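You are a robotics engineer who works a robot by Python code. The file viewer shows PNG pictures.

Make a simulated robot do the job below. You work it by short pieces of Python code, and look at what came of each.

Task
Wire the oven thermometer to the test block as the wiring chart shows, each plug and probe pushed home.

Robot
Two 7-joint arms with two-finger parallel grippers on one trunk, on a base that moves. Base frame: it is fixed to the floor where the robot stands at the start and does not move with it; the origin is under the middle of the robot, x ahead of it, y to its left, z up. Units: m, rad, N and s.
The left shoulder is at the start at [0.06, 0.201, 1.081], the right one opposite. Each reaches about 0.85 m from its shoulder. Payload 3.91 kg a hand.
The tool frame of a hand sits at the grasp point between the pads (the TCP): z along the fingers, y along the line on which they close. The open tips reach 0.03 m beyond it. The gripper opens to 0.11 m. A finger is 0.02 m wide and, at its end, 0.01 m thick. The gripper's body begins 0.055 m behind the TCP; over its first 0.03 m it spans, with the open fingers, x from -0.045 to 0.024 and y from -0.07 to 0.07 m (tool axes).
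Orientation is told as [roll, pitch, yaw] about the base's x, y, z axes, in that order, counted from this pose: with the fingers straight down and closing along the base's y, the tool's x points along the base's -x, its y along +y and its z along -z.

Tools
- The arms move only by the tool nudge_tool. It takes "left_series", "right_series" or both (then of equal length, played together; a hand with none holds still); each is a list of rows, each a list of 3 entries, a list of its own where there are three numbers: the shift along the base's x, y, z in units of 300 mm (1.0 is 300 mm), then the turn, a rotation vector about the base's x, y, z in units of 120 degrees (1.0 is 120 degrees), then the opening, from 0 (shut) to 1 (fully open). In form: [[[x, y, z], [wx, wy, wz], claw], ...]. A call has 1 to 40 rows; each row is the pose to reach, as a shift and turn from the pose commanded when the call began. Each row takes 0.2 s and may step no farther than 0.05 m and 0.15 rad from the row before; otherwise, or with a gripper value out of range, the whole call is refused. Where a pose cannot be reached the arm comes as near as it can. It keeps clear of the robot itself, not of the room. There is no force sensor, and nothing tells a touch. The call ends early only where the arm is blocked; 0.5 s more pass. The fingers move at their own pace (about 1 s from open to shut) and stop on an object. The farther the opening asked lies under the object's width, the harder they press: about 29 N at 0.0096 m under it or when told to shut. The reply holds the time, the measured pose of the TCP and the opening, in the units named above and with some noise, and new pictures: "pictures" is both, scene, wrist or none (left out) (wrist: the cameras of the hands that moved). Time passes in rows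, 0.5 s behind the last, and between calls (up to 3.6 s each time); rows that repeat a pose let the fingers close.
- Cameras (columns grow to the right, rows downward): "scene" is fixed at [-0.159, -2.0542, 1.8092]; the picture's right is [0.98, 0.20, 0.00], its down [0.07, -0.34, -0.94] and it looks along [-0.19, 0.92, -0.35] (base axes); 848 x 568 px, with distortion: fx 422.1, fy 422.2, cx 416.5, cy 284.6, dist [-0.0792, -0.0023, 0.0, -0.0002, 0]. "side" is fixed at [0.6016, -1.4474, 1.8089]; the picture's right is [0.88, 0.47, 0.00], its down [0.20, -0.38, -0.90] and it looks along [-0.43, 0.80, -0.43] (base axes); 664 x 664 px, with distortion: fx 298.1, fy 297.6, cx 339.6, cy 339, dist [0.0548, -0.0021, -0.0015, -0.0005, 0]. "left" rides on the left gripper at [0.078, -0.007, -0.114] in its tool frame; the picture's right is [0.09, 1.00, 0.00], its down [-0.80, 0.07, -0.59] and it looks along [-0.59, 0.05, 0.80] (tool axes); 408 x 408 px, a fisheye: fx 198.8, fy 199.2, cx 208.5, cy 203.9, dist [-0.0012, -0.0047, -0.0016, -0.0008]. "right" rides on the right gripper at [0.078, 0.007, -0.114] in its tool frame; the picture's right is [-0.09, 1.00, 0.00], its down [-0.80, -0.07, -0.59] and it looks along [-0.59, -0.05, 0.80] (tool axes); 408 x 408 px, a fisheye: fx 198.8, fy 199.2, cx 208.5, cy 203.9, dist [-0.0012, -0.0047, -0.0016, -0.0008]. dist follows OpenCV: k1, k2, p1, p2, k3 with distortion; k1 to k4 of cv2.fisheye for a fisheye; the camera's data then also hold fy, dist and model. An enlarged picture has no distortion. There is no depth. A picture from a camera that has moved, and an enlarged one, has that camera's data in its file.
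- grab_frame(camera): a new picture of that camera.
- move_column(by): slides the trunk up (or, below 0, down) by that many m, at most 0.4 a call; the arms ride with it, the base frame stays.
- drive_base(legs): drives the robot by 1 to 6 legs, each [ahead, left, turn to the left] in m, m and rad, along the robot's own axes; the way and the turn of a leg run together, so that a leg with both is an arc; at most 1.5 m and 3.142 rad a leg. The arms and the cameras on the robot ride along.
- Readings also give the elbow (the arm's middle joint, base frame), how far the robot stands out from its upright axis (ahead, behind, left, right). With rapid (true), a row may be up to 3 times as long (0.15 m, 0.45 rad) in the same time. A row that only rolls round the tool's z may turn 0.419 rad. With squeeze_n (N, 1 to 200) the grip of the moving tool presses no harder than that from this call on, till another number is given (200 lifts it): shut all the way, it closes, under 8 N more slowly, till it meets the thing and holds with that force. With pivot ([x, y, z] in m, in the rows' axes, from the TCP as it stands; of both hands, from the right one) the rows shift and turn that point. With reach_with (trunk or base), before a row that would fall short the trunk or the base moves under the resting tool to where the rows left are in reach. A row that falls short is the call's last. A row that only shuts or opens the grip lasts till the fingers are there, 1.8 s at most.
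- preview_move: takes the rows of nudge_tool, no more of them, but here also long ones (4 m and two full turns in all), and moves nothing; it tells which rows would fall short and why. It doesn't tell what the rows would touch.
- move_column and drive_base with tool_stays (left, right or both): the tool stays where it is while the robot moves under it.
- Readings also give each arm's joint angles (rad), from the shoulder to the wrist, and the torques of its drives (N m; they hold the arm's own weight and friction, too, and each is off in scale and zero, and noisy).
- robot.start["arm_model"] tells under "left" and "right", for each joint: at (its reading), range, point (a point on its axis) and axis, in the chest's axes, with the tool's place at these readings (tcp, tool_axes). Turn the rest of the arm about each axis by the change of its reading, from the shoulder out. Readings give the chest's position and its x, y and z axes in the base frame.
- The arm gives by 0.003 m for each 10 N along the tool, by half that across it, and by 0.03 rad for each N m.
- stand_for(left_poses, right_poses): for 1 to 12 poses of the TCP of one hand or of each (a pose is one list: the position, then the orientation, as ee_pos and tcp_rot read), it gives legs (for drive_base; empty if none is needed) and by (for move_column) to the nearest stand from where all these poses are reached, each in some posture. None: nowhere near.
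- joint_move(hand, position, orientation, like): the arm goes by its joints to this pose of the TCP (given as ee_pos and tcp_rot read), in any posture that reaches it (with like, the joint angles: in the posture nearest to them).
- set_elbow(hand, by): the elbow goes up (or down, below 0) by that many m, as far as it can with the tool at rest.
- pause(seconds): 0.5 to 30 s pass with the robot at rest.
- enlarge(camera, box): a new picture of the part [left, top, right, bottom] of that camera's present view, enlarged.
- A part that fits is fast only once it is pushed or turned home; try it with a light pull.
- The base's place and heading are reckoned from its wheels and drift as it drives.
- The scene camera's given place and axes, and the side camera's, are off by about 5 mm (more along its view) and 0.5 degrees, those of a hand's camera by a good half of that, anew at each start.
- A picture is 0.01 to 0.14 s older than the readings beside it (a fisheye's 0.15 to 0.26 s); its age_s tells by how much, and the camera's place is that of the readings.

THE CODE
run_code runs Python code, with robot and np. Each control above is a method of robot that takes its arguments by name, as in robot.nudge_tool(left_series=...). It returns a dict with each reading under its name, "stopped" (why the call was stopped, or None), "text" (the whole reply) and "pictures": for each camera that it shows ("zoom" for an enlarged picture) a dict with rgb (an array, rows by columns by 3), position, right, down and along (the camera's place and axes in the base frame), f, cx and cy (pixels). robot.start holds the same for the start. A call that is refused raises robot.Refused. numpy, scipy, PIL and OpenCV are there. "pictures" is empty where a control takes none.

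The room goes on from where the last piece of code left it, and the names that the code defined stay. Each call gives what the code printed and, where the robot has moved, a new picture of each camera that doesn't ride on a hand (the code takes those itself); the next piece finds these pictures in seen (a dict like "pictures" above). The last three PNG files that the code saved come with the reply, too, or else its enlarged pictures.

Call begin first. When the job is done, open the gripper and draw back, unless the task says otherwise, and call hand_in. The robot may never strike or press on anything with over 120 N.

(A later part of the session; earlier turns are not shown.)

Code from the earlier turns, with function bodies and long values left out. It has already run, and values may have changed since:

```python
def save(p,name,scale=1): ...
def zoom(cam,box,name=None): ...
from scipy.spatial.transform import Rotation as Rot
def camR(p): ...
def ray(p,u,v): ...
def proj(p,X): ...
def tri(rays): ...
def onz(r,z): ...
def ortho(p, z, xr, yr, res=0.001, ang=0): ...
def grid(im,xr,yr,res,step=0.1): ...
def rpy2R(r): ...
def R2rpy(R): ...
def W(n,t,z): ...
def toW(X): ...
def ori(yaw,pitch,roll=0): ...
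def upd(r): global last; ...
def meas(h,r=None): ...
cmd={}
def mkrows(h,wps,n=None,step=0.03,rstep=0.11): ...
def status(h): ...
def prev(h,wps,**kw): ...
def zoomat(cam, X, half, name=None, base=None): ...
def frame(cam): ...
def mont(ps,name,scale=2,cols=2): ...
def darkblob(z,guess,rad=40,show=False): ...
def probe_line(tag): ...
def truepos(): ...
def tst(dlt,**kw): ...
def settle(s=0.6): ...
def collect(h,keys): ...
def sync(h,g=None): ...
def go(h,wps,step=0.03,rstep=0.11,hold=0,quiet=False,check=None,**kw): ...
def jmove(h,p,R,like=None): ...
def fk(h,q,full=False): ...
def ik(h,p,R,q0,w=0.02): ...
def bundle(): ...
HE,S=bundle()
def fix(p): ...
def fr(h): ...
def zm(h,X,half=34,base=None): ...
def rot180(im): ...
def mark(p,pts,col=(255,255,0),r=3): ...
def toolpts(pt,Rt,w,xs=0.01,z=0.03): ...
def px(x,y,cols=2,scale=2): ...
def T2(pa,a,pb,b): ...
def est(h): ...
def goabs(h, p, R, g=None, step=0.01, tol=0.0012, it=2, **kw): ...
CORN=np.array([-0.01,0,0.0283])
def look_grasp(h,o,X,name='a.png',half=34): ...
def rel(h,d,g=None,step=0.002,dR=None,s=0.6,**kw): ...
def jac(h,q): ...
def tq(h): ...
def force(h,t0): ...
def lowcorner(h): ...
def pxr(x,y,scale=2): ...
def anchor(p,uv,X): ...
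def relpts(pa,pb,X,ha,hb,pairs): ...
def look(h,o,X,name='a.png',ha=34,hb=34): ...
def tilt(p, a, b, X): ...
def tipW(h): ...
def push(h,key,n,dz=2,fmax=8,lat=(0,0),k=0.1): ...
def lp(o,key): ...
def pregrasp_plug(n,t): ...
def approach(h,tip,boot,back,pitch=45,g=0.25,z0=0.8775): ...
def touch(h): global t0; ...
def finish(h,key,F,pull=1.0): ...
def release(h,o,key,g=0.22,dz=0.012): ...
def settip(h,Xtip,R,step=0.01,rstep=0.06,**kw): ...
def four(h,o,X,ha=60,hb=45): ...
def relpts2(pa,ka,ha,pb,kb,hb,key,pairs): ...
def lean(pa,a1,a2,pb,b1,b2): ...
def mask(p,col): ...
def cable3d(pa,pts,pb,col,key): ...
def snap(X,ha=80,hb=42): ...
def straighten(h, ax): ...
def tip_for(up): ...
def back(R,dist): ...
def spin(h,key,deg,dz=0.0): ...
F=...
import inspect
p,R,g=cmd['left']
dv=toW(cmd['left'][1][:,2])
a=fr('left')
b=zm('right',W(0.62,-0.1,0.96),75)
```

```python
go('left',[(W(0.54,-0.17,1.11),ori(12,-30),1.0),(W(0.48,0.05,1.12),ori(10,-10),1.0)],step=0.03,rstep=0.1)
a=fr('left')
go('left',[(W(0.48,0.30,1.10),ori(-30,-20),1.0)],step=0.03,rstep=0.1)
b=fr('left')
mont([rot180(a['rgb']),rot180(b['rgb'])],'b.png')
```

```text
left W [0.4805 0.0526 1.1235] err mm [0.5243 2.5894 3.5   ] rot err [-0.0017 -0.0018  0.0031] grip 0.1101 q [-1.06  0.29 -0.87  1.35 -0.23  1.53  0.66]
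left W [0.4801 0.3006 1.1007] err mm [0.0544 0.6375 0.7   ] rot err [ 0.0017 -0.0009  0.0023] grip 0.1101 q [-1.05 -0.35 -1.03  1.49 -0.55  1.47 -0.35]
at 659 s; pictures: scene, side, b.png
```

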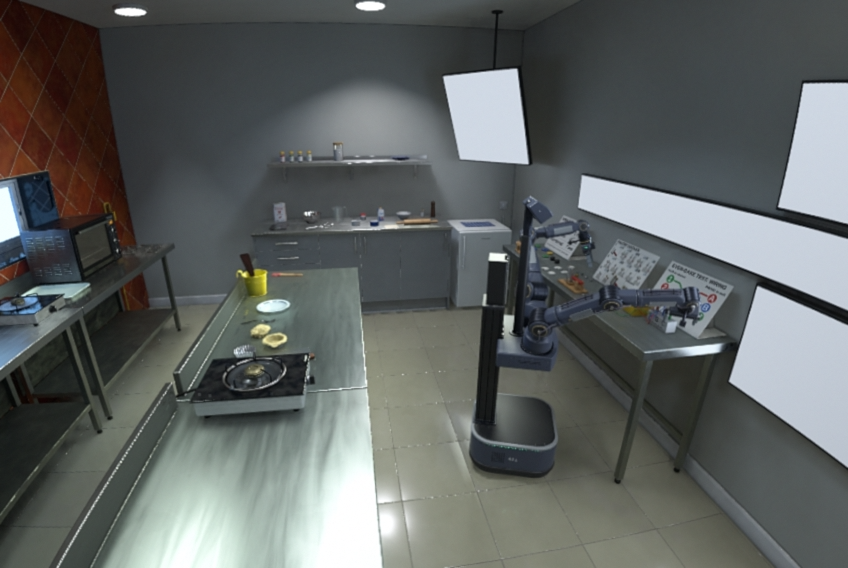

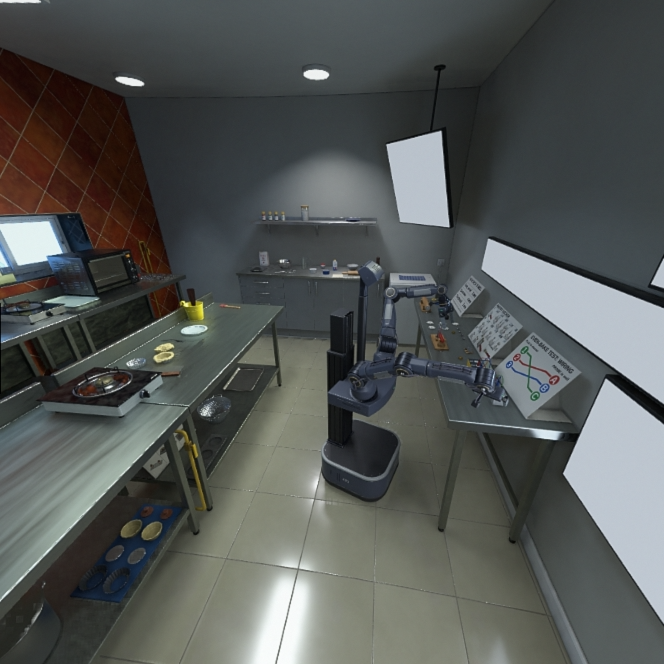

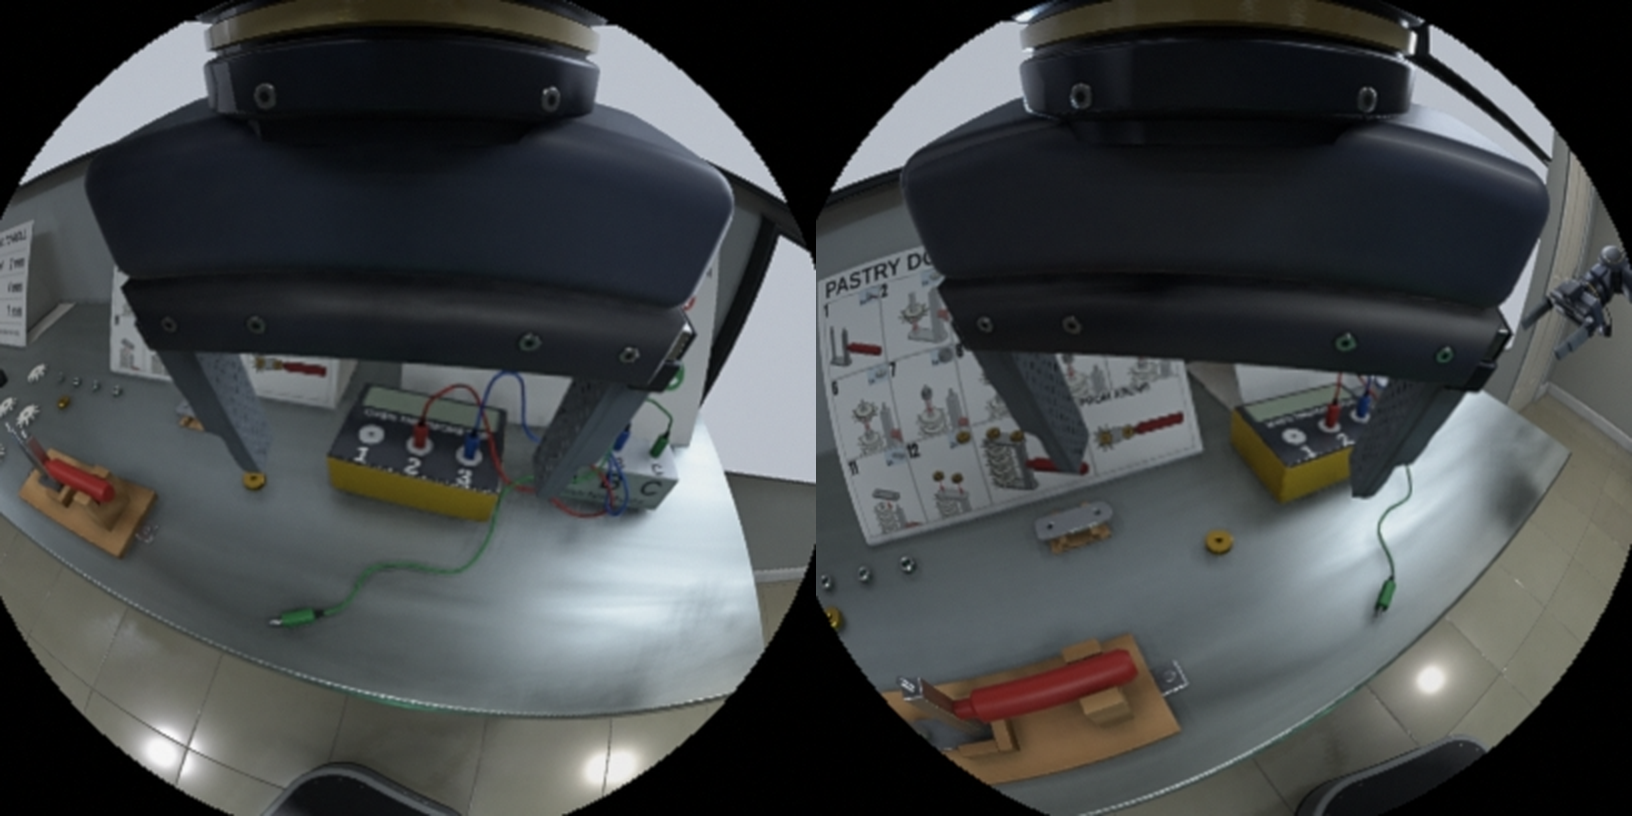

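```python
print(pxr(271,624),pxr(1379,618),px(271,624))
for nm,(xa,ya),(xb,yb) in [('tip',(271,624),(1379,618)),('boot',(326,611),(1392,577))]:
    A=onz(ray(a,*pxr(xa,ya)),0.8767); B=onz(ray(b,*pxr(xb,yb)),0.8767)
    print(nm,toW(A),toW(B))
import dis
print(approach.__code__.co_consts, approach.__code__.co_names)
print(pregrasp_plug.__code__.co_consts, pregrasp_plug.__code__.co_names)
dis.dis(approach)
```

```text
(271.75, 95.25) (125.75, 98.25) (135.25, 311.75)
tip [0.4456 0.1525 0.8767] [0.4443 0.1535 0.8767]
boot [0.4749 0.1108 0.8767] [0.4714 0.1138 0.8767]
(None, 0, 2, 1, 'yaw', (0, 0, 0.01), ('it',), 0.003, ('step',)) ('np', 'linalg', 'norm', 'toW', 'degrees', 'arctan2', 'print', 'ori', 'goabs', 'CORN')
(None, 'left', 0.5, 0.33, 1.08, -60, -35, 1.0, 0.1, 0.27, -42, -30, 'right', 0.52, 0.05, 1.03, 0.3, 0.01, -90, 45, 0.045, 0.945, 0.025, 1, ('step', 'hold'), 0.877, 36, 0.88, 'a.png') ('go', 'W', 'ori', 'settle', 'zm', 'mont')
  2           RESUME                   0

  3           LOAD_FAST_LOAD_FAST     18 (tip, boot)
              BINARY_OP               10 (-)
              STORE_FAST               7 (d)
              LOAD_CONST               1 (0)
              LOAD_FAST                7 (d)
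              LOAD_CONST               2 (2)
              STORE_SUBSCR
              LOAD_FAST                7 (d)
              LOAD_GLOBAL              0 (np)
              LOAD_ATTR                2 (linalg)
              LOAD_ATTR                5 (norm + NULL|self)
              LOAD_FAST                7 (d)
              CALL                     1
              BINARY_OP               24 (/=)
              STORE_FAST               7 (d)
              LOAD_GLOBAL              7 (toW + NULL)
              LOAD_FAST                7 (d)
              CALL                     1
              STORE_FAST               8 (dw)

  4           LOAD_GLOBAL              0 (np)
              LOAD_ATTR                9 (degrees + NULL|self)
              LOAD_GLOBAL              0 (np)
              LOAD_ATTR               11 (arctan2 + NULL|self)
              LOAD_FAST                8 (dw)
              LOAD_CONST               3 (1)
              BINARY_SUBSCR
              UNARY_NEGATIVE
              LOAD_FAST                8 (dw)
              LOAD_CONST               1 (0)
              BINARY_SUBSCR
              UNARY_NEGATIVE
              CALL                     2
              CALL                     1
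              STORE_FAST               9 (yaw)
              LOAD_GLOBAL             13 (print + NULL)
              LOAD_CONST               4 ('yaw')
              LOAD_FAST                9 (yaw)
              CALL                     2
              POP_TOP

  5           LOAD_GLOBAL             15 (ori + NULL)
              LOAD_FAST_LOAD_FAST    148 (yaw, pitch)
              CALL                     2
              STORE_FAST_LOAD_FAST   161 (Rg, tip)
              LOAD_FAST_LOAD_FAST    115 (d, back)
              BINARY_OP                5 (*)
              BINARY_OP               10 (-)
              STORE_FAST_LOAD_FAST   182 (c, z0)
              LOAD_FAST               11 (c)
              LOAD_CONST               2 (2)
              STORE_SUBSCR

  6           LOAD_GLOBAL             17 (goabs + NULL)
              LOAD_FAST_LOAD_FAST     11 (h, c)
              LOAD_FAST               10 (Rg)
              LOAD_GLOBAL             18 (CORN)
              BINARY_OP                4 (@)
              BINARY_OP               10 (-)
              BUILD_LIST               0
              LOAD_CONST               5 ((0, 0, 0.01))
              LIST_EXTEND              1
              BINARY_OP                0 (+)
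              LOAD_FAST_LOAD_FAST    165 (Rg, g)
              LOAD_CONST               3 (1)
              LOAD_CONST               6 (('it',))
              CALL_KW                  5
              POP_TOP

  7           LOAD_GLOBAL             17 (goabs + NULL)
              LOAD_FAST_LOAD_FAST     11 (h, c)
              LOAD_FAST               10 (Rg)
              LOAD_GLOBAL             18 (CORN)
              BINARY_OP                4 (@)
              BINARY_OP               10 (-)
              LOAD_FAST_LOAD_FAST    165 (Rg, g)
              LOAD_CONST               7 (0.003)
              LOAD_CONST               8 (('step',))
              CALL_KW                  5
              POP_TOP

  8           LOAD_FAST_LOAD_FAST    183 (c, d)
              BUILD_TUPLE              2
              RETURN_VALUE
at 659 s; pictures: none, as the robot has not moved
```

```python
go('right',[(W(0.52,-0.35,1.09),ori(35,-25),1.0),(W(0.48,-0.22,1.08),ori(0,-10),0.5),(W(0.50,-0.05,1.08),ori(-20,10),0.3)],step=0.03,rstep=0.1)
from scipy.spatial.transform import Rotation as Rot
def prev(h,wps,n=6):
    p0,R0,g0=cmd[h]
    rows=[]
    pp,Rp=p0,R0
    for p,R in wps:
        rv=Rot.from_matrix(R@Rp.T).as_rotvec()
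        for k in range(1,n+1):
            s=k/n
            P=pp+(p-pp)*s; RR=Rot.from_rotvec(rv*s).as_matrix()@Rp
            rows.append([list((P-p0)/0.3),list(Rot.from_matrix(RR@R0.T).as_rotvec()/np.radians(120)),0.3])
        pp,Rp=p,R
    r=robot.preview_move(**{h+'_series':rows})
    print(r['text'][:600])
for yaw,pitch in [(-56,45),(-56,35),(-70,45)]:
    d=np.array([np.cos(np.radians(yaw)),np.sin(np.radians(yaw))])
    c=np.array([0.445,0.153])+0.033*d
    Rg=ori(yaw,pitch)
    pg=W(c[0],c[1],0.8775)-Rg@CORN
    print(yaw,pitch,toW(pg))
    prev('right',[(W(0.49,0.06,1.02),ori(yaw,pitch)),(pg+[0,0,0.05],Rg),(pg,Rg)])
print(CORN)
```

```text
Traceback (most recent call last):
  File "code79", line 1, in <module>
    go('right',[(W(0.52,-0.35,1.09),ori(35,-25),1.0),(W(0.48,-0.22,1.08),ori(0,-10),0.5),(W(0.50,-0.05,1.08),ori(-20,10),0.3)],step=0.03,rstep=0.1)
    ~~^^^^^^^^^^^^^^^^^^^^^^^^^^^^^^^^^^^^^^^^^^^^^^^^^^^^^^^^^^^^^^^^^^^^^^^^^^^^^^^^^^^^^^^^^^^^^^^^^^^^^^^^^^^^^^^^^^^^^^^^^^^^^^^^^^^^^^^^^^^^^
  File "code13", line 10, in go
    if 'every row is in reach' not in t: raise RuntimeError(t)
                                         ^^^^^^^^^^^^^^^^^^^^^
RuntimeError: right hand would fall short: row 18 (row 18: joint 6 at its end (1 is at the shoulder); short by 0.005 m and 0.017 rad; the last pose is in reach with the trunk moved by 0.1 m; with reach_with the robot looks for a place from which the rows are in reach)
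at 659 s; pictures: scene, side
```

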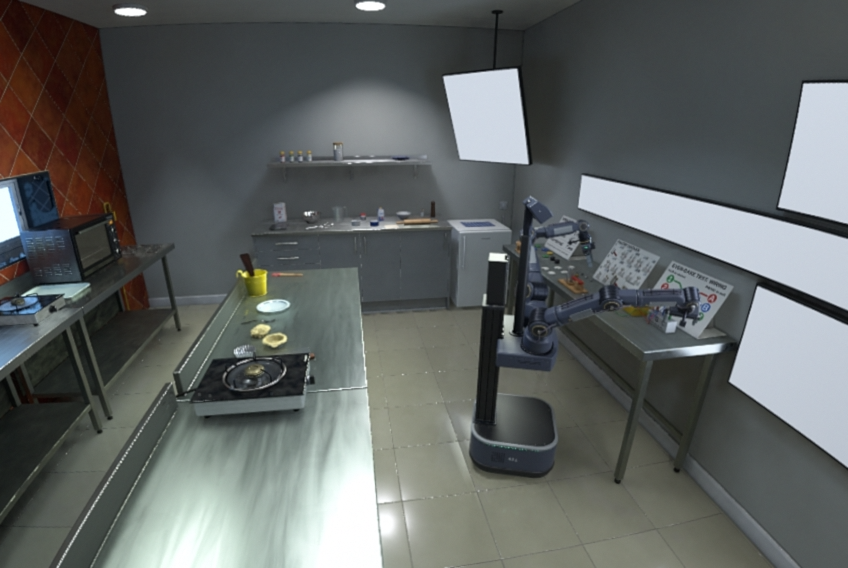

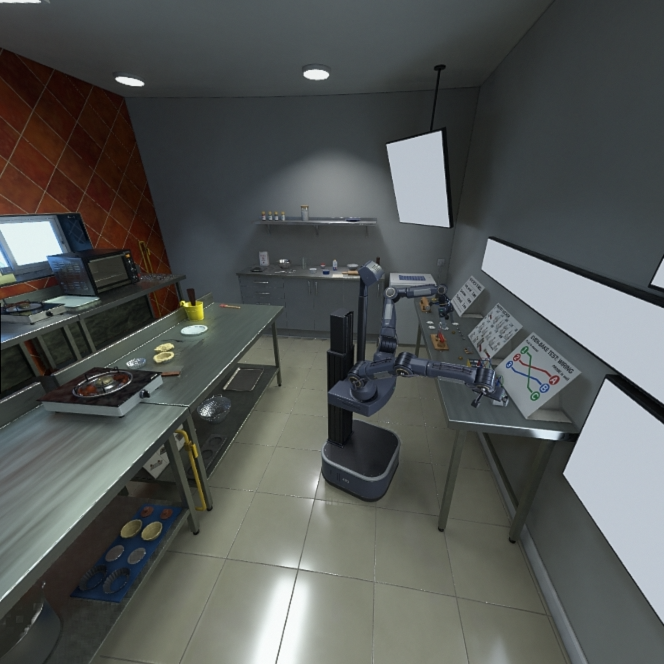

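```python
go('right',[(W(0.52,-0.35,1.09),ori(35,-25),1.0),(W(0.48,-0.22,1.08),ori(0,-10),0.5),(W(0.49,-0.03,1.08),ori(-15,-10),0.3)],step=0.03,rstep=0.1)
from scipy.spatial.transform import Rotation as Rot
def prev(h,wps,n=6):
    p0,R0,g0=cmd[h]
    rows=[]
    pp,Rp=p0,R0
    for p,R in wps:
        rv=Rot.from_matrix(R@Rp.T).as_rotvec()
        for k in range(1,n+1):
            s=k/n
            P=pp+(p-pp)*s; RR=Rot.from_rotvec(rv*s).as_matrix()@Rp
            rows.append([[float(v) for v in (P-p0)/0.3],[float(v) for v in Rot.from_matrix(RR@R0.T).as_rotvec()/np.radians(120)],0.3])
        pp,Rp=p,R
    r=robot.preview_move(**{h+'_series':rows})
    print(r['text'][:600])
for yaw,pitch in [(-56,45),(-56,35),(-70,45)]:
    d=np.array([np.cos(np.radians(yaw)),np.sin(np.radians(yaw))])
    c=np.array([0.445,0.153])+0.033*d
    Rg=ori(yaw,pitch)
    pg=W(c[0],c[1],0.8775)-Rg@CORN
    print(yaw,pitch,toW(pg))
    prev('right',[(W(0.48,0.06,1.02),ori(yaw,10)),(pg+[0,0,0.05],Rg),(pg,Rg)])
print(CORN)
```

```text
right W [ 0.4907 -0.0286  1.079 ] err mm [ 0.6724  1.3622 -1.    ] rot err [ 0.0015 -0.0019 -0.0008] grip 0.0326 q [-0.89  0.81 -0.18  0.88 -0.23  1.56  0.72]
-56 45 [0.4707 0.1149 0.9046]
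every row is in reach
-56 35 [0.4679 0.119  0.9064]
every row is in reach
-70 45 [0.4607 0.1098 0.9046]
every row is in reach
[-0.01    0.      0.0283]
at 663 s; pictures: scene, side
```

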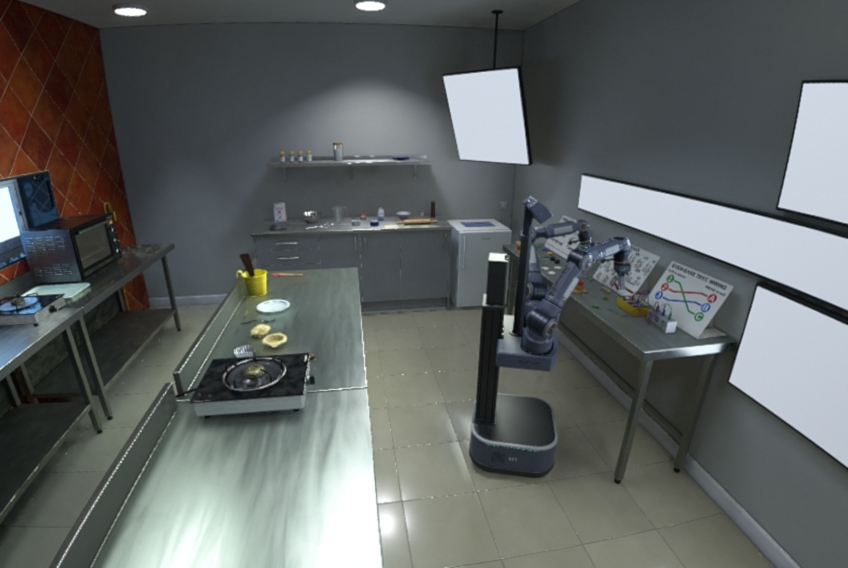

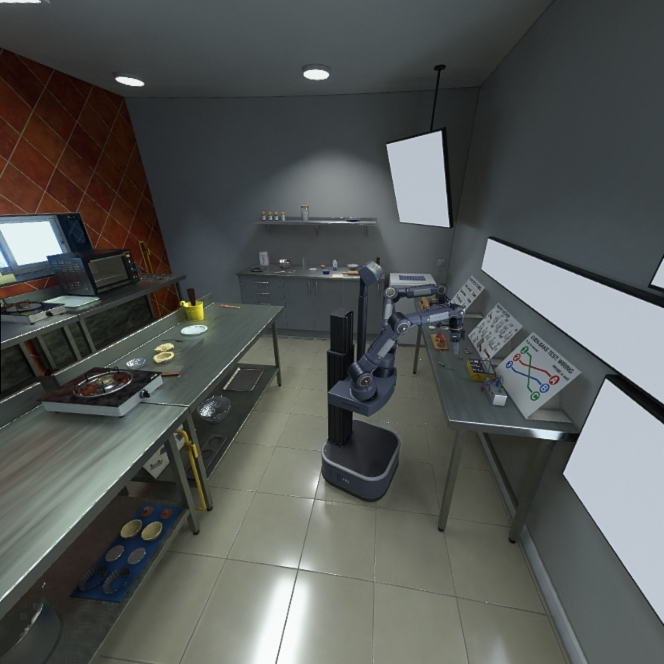

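```python
Rg=ori(-56,45)
go('right',[(W(0.48,0.06,1.02),ori(-56,10),0.3),(W(0.472,0.113,0.955),Rg,0.3)],step=0.02,rstep=0.09,hold=1)
settle()
Xp=W(0.458,0.134,0.877)
zr=zm('right',Xp,40); zl=zm('left',W(0.50,0.10,0.89),60)
mont([zr,zl],'a.png')
```

```text
right W [0.473  0.1108 0.9562] err mm [ 0.956  -2.1624  1.2   ] rot err [-0.0008 -0.0031  0.0003] grip 0.0326 q [-0.65  1.18  0.06  0.76  0.45  1.55  1.39]
at 668 s; pictures: scene, side, a.png
```

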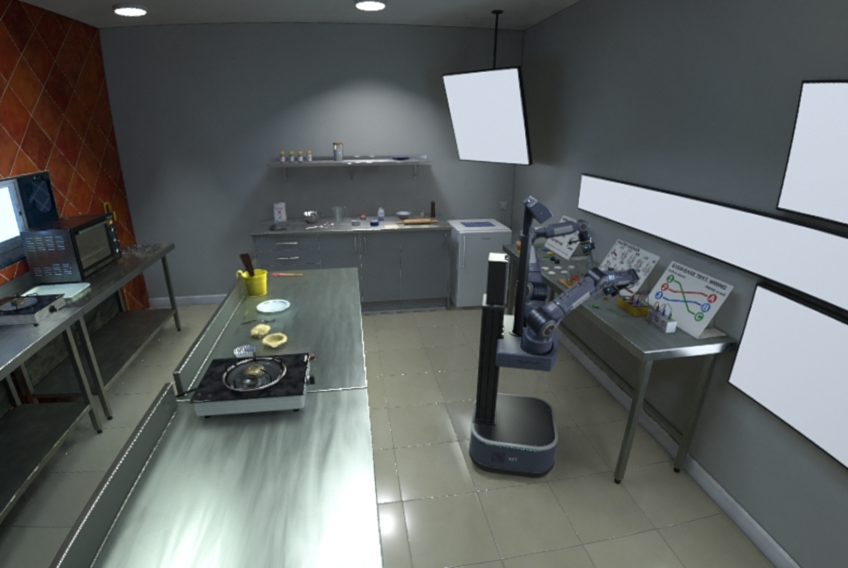

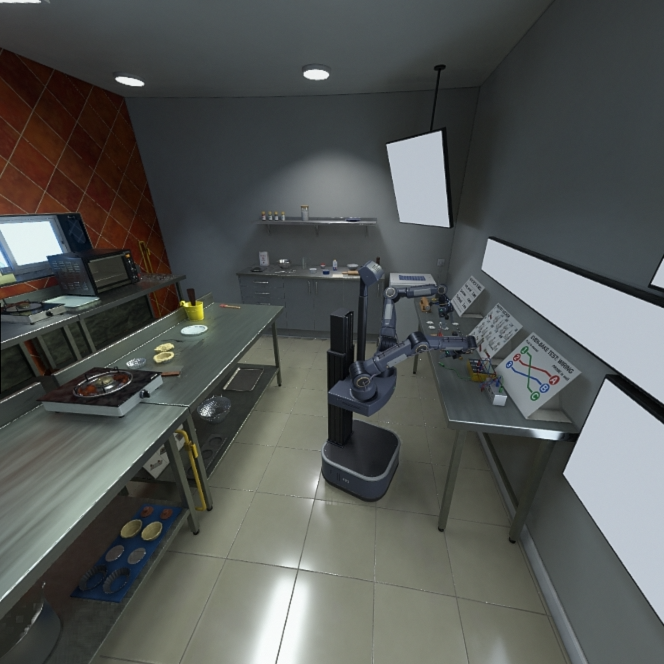

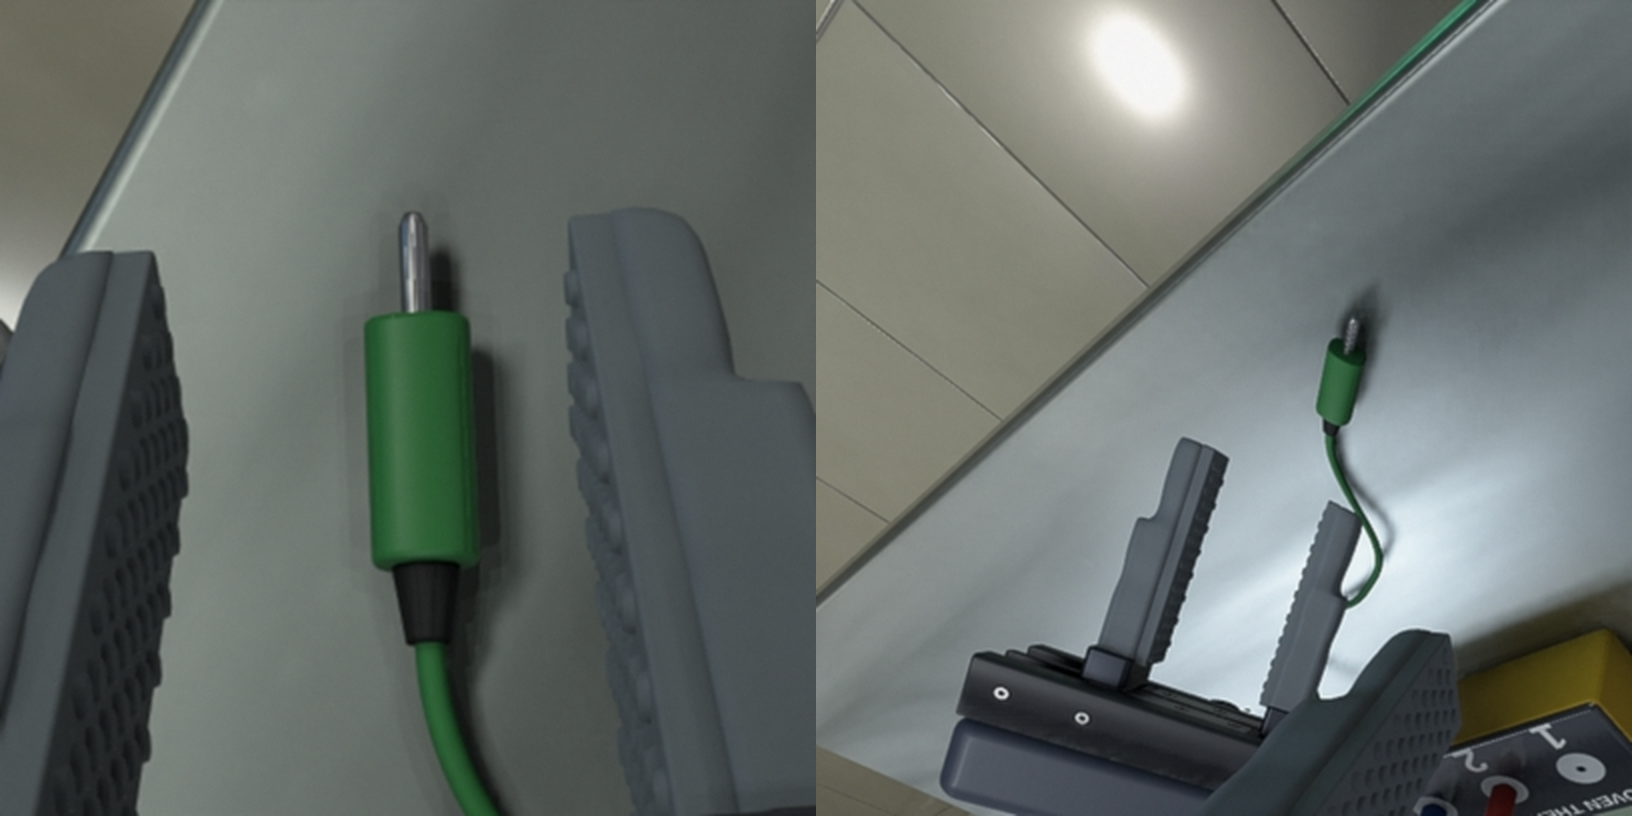

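```python
tipr=onz(ray(zr,*px(413,212)),0.8767); bootr=onz(ray(zr,*px(429,643)),0.8767)
print(toW(tipr),toW(bootr),np.linalg.norm(tipr-bootr))
d=tipr-bootr; d[2]=0; d/=np.linalg.norm(d); dw=toW(d)
yaw=np.degrees(np.arctan2(-dw[1],-dw[0])); print(yaw)
Rg=ori(yaw,45); c=tipr-d*0.033; c[2]=0.8775
pg=c-Rg@CORN
for q in [(-0.045,0.07,-0.055),(-0.045,-0.07,-0.055),(-0.045,0.07,-0.085),(-0.045,-0.07,-0.085),(-0.045,0.08,-0.12),(-0.045,-0.08,-0.12)]:
    print(q,toW(pg+Rg@np.array(q)))
# thermometer front-top corners seen from left
print(toW(onz(ray(zl,*px(1607,630)),0.871)), toW(onz(ray(zl,*px(1460,683)),0.871)))
```

```text
[0.446  0.156  0.8767] [0.473  0.1132 0.8767] 0.050635482247007466
-57.75399482610377
(-0.045, 0.07, -0.055) [0.5674 0.0947 0.9117]
(-0.045, -0.07, -0.055) [0.449  0.02   0.9117]
(-0.045, 0.07, -0.085) [0.5788 0.0768 0.9329]
(-0.045, -0.07, -0.085) [0.4603 0.0021 0.9329]
(-0.045, 0.08, -0.12) [0.6004 0.0612 0.9576]
(-0.045, -0.08, -0.12) [ 0.4651 -0.0242  0.9576]
[0.6101 0.1561 0.871 ] [0.611  0.0585 0.871 ]
at 668 s; pictures: none, as the robot has not moved
```

```python
c,d=approach('right',tipr,bootr,0.033)
touch('right')
zr=zm('right',c,40); zl=zm('left',c,30)
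mont([zr,zl],'a.png')
```

```text
yaw -57.75399482610377
right at [0.4704 0.1184 0.9147] err mm [-0.1  1.2  0.2] rot [-0.002  0.003 -0.003] grip 0.0274
right at [0.4708 0.1173 0.904 ] err mm [ 0.3  0.1 -0.6] rot [-0.002  0.003 -0.003] grip 0.0274
[0.4648 0.1283 0.8759] [ 0.1 -0.3 -0.1]
[0.4649 0.1285 0.8734] [-0.  -0.1 -0.1]
[0.465  0.1286 0.8717] [-0.1 -0.1 -0.2]
[0.4654 0.1282 0.8706] [ 0.7 -0.2 -3.3]
[0.4643 0.1277 0.8723] [ 0.2  0.3 -0.5]
at 677 s; pictures: scene, side, a.png
```

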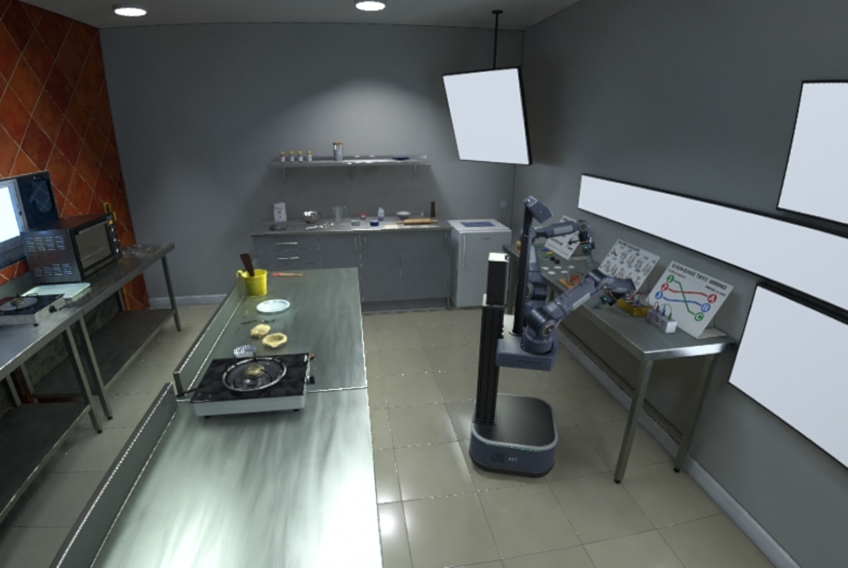

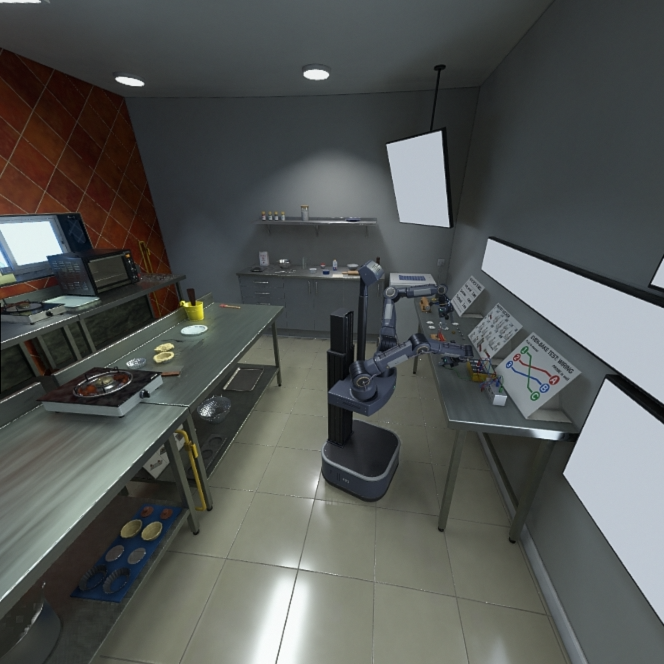

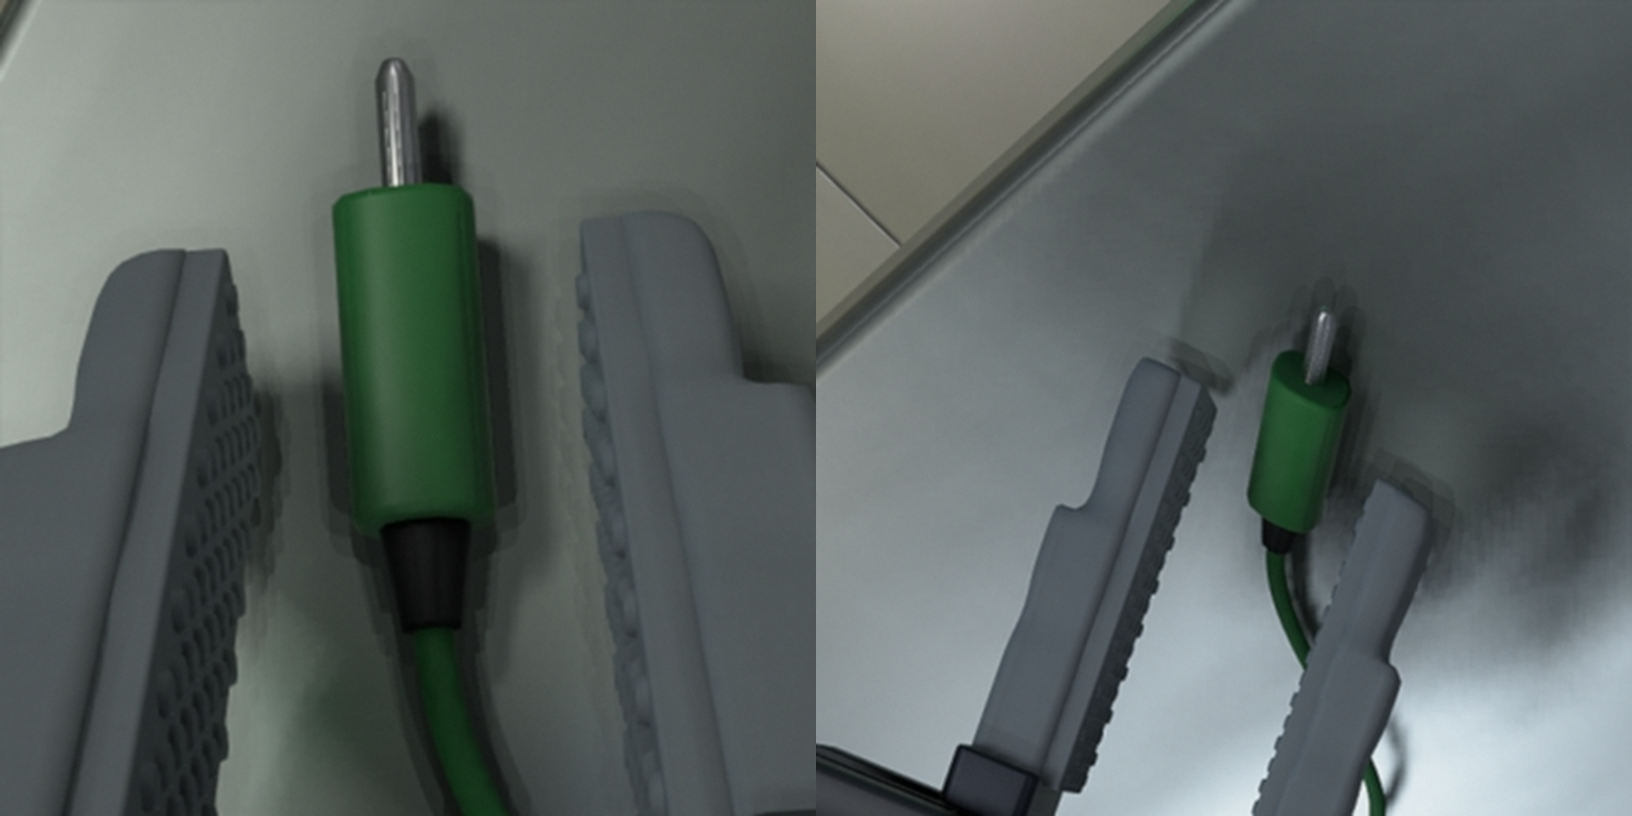

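```python
p,R,g=cmd['right']
go('right',[(p,R,0.0)],hold=3)
rel('right',(0,0,25),step=0.005)
TIP=np.array([0.0166,0.0011,0.0484]); AX=np.array([1,0,1])/np.sqrt(2)
Xt=cmd['right'][0]+cmd['right'][1]@TIP
zr=zm('right',Xt,40); zl=zm('left',Xt,30)
mont([zr,zl],'a.png')
```

```text
right W [0.4717 0.1178 0.9   ] err mm [1.1711 0.6084 0.2278] rot err [-0.0056  0.003  -0.0011] grip 0.0113 q [-0.65  1.23  0.03  0.87  0.48  1.42  1.32]
at 681 s; pictures: scene, side, a.png
```

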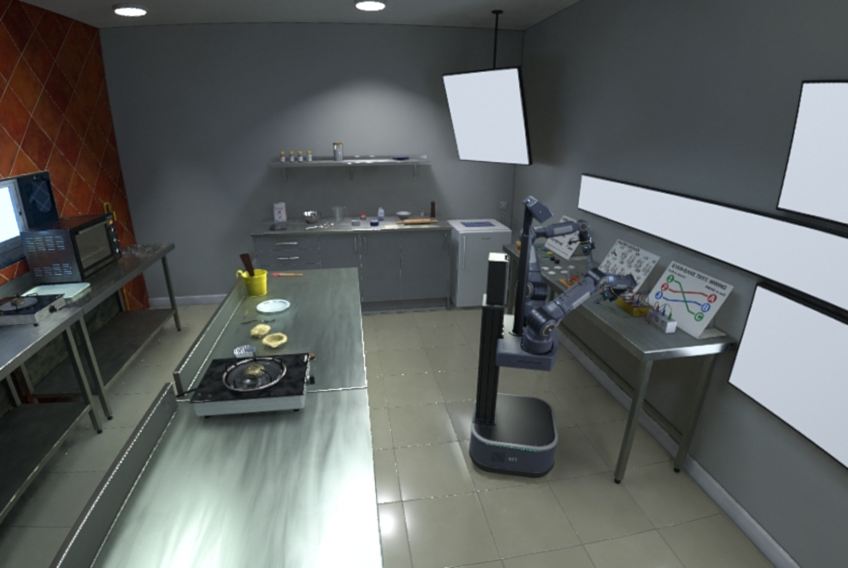

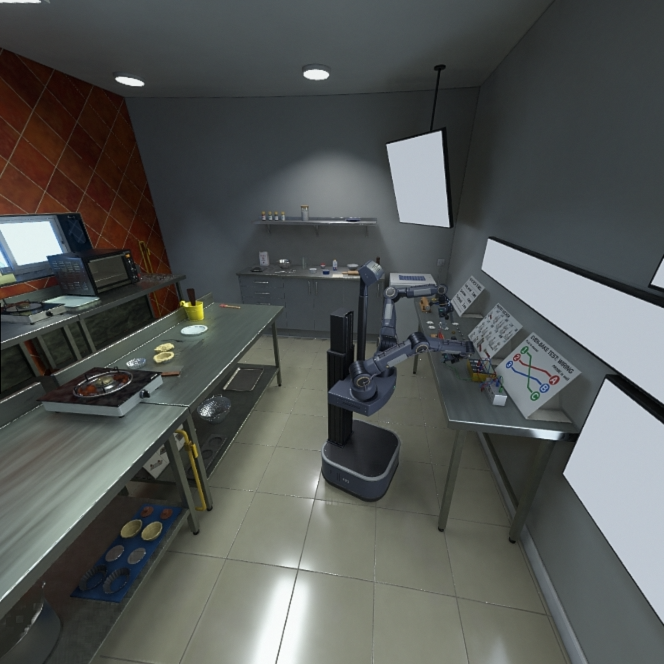

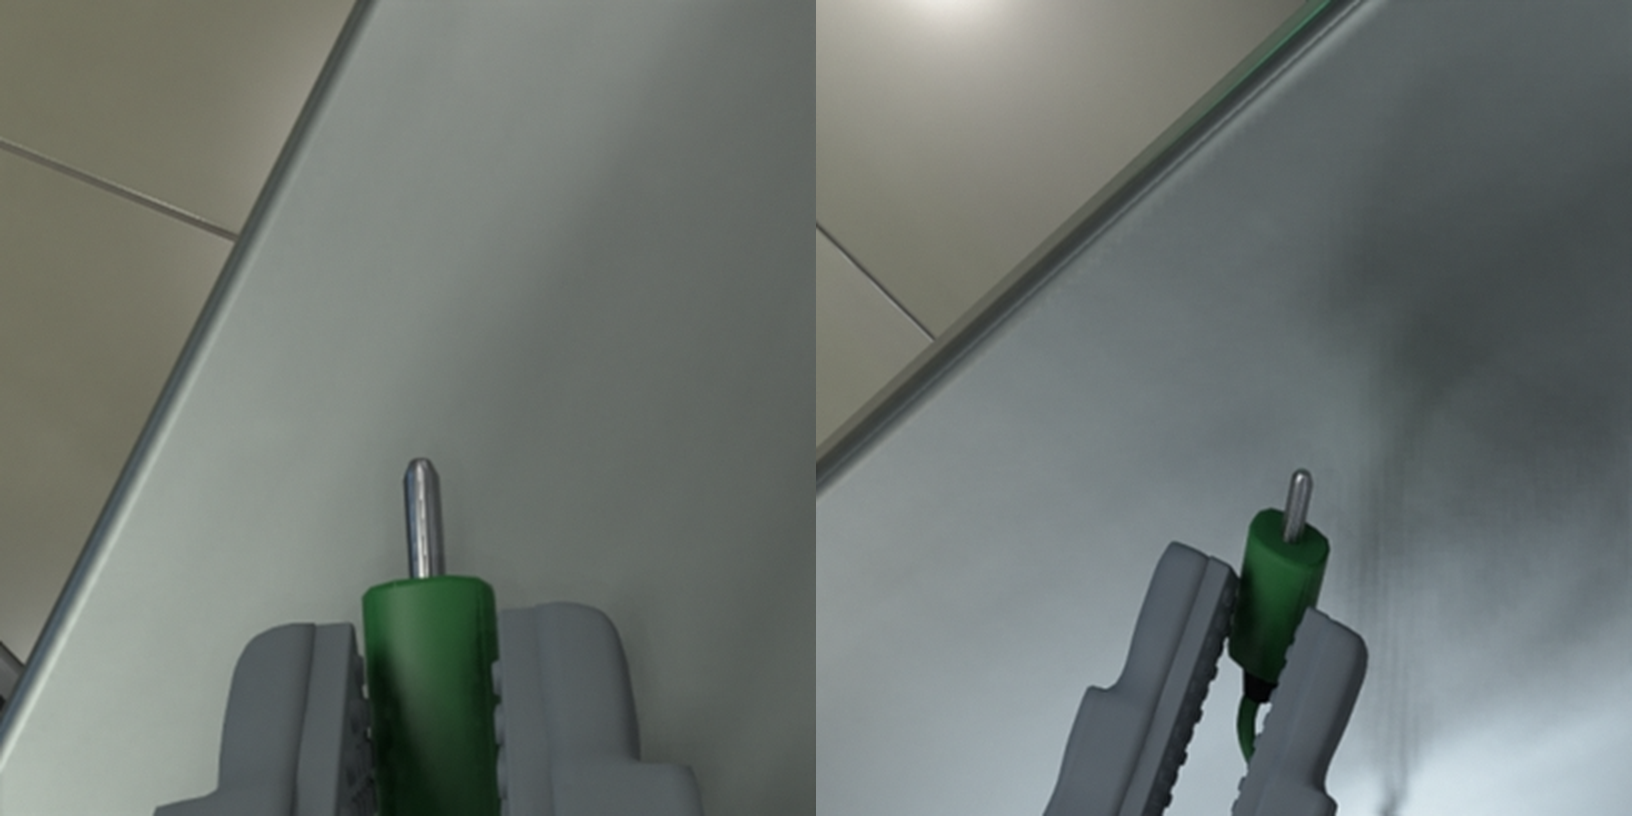

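```python
go('left',[(W(0.46,0.34,1.08),ori(-60,-30),1.0)],step=0.03)
Ri=ori(0,-45)
ppre=S['1']+np.array([0,0,0.022])-Ri@TIP
print(toW(ppre))
Rc=cmd['right'][1]
go('right',[(W(0.50,0.10,0.98),Rc,0.0),(W(0.55,0.08,1.01),Ri,0.0)],step=0.02,rstep=0.09)
a=fr('left'); b=fr('right')
mont([rot180(a['rgb']),rot180(b['rgb'])],'b.png')
```

```text
left W [0.4607 0.3412 1.0804] err mm [0.6801 1.2109 0.4   ] rot err [-0.0003 -0.0022  0.0032] grip 0.1101 q [-1.17 -0.64 -1.06  1.44 -0.56  1.6  -0.87]
[0.6236 0.1233 0.9941]
right W [0.5496 0.0803 1.0099] err mm [-0.3591  0.3003 -0.1   ] rot err [ 0.0042  0.0004 -0.0017] grip 0.0113 q [-1.2   0.94 -0.45  1.23 -0.45  0.68  0.88]
at 688 s; pictures: scene, side, b.png
```

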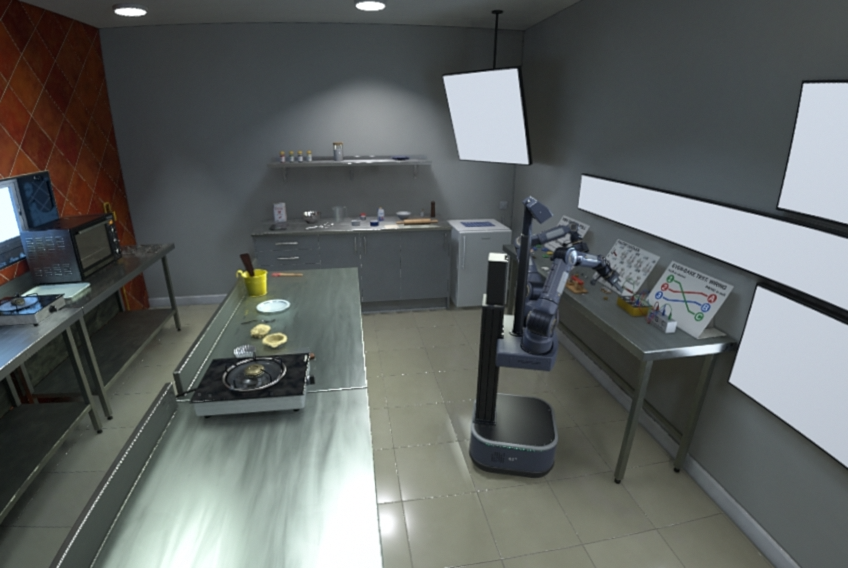

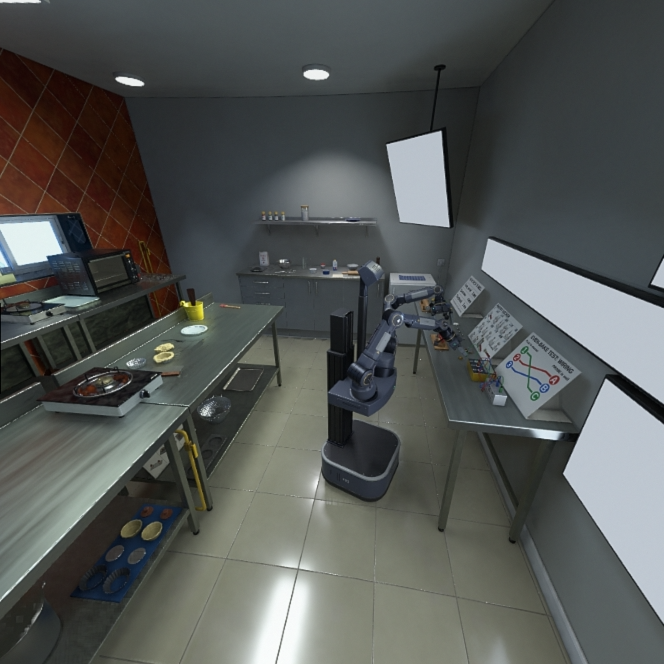

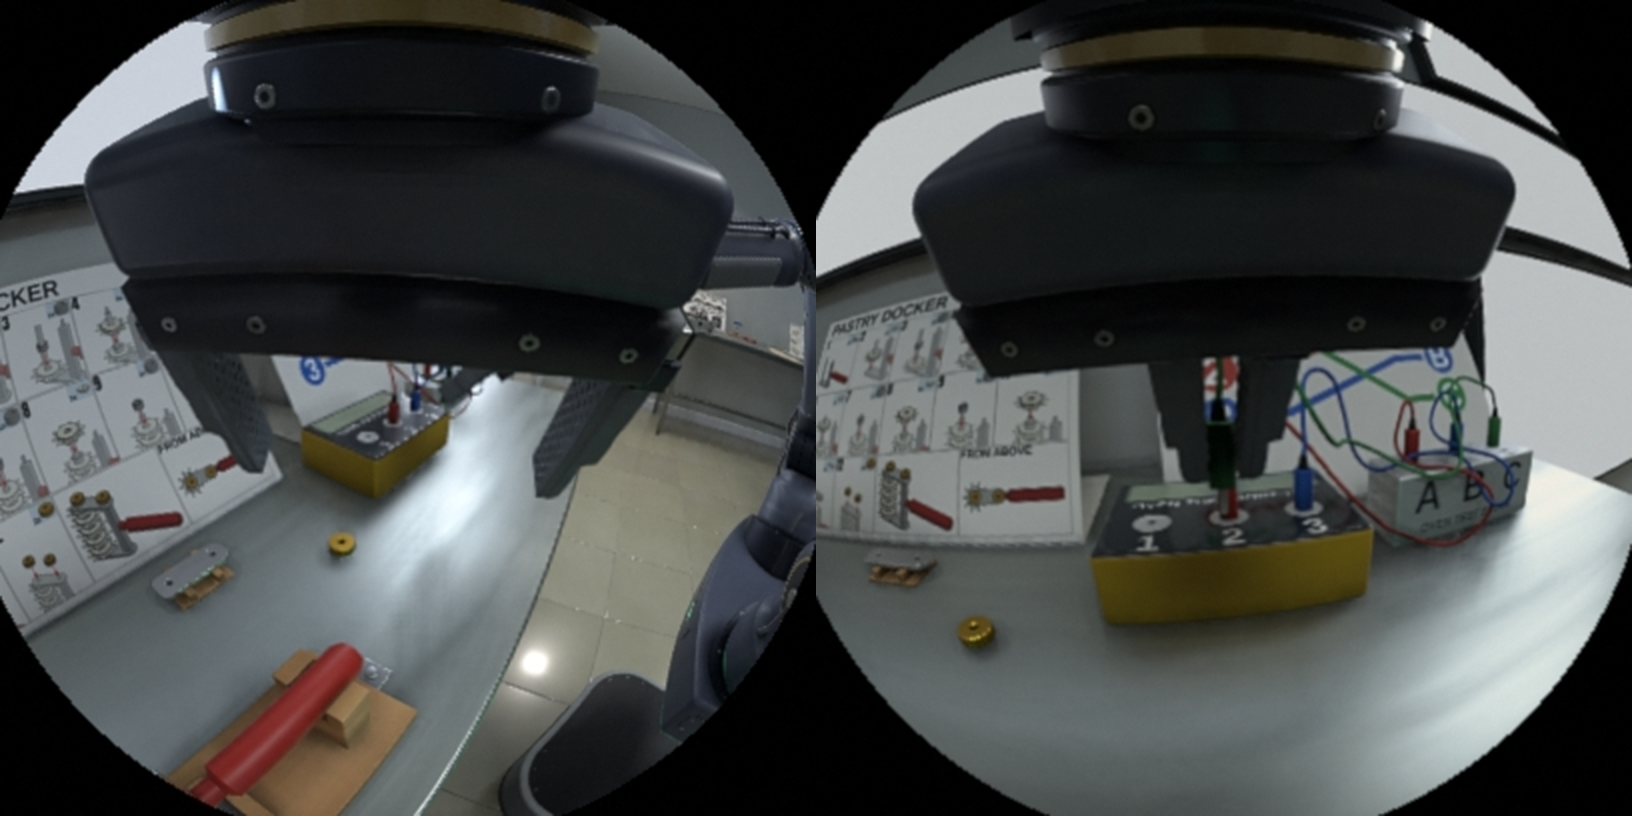

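```python
go('right',[(W(0.58,0.123,1.008),Ri,0.0),(ppre+W(-0.008,0,0.012),Ri,0.0)],step=0.012,rstep=0.09)
goabs('right',ppre,Ri,0.0)
go('left',[(W(0.56,0.31,1.06),ori(-70,-35),1.0),(W(0.605,0.27,1.02),ori(-75,-38),1.0)],step=0.02,hold=1)
settle()
a,b=look('right','left',S['1']+np.array([0,0,0.015]))
```

```text
right W [0.6171 0.1223 1.0074] err mm [ 1.579  -1.0387  1.2804] rot err [ 0.005   0.0024 -0.002 ] grip 0.0113 q [-1.07  1.19 -0.37  0.74 -0.39  0.87  0.77]
right at [0.6242 0.123  0.9948] err mm [ 0.7 -0.3  0.7] rot [ 0.004  0.001 -0.002] grip 0.0113
left W [0.605  0.2702 1.0201] err mm [-0.0438  0.2105  0.1   ] rot err [-0.0019  0.0003  0.0044] grip 0.1101 q [-1.89 -0.84 -1.53  1.12 -0.67  1.56 -1.05]
at 695 s; pictures: scene, side, a.png
```

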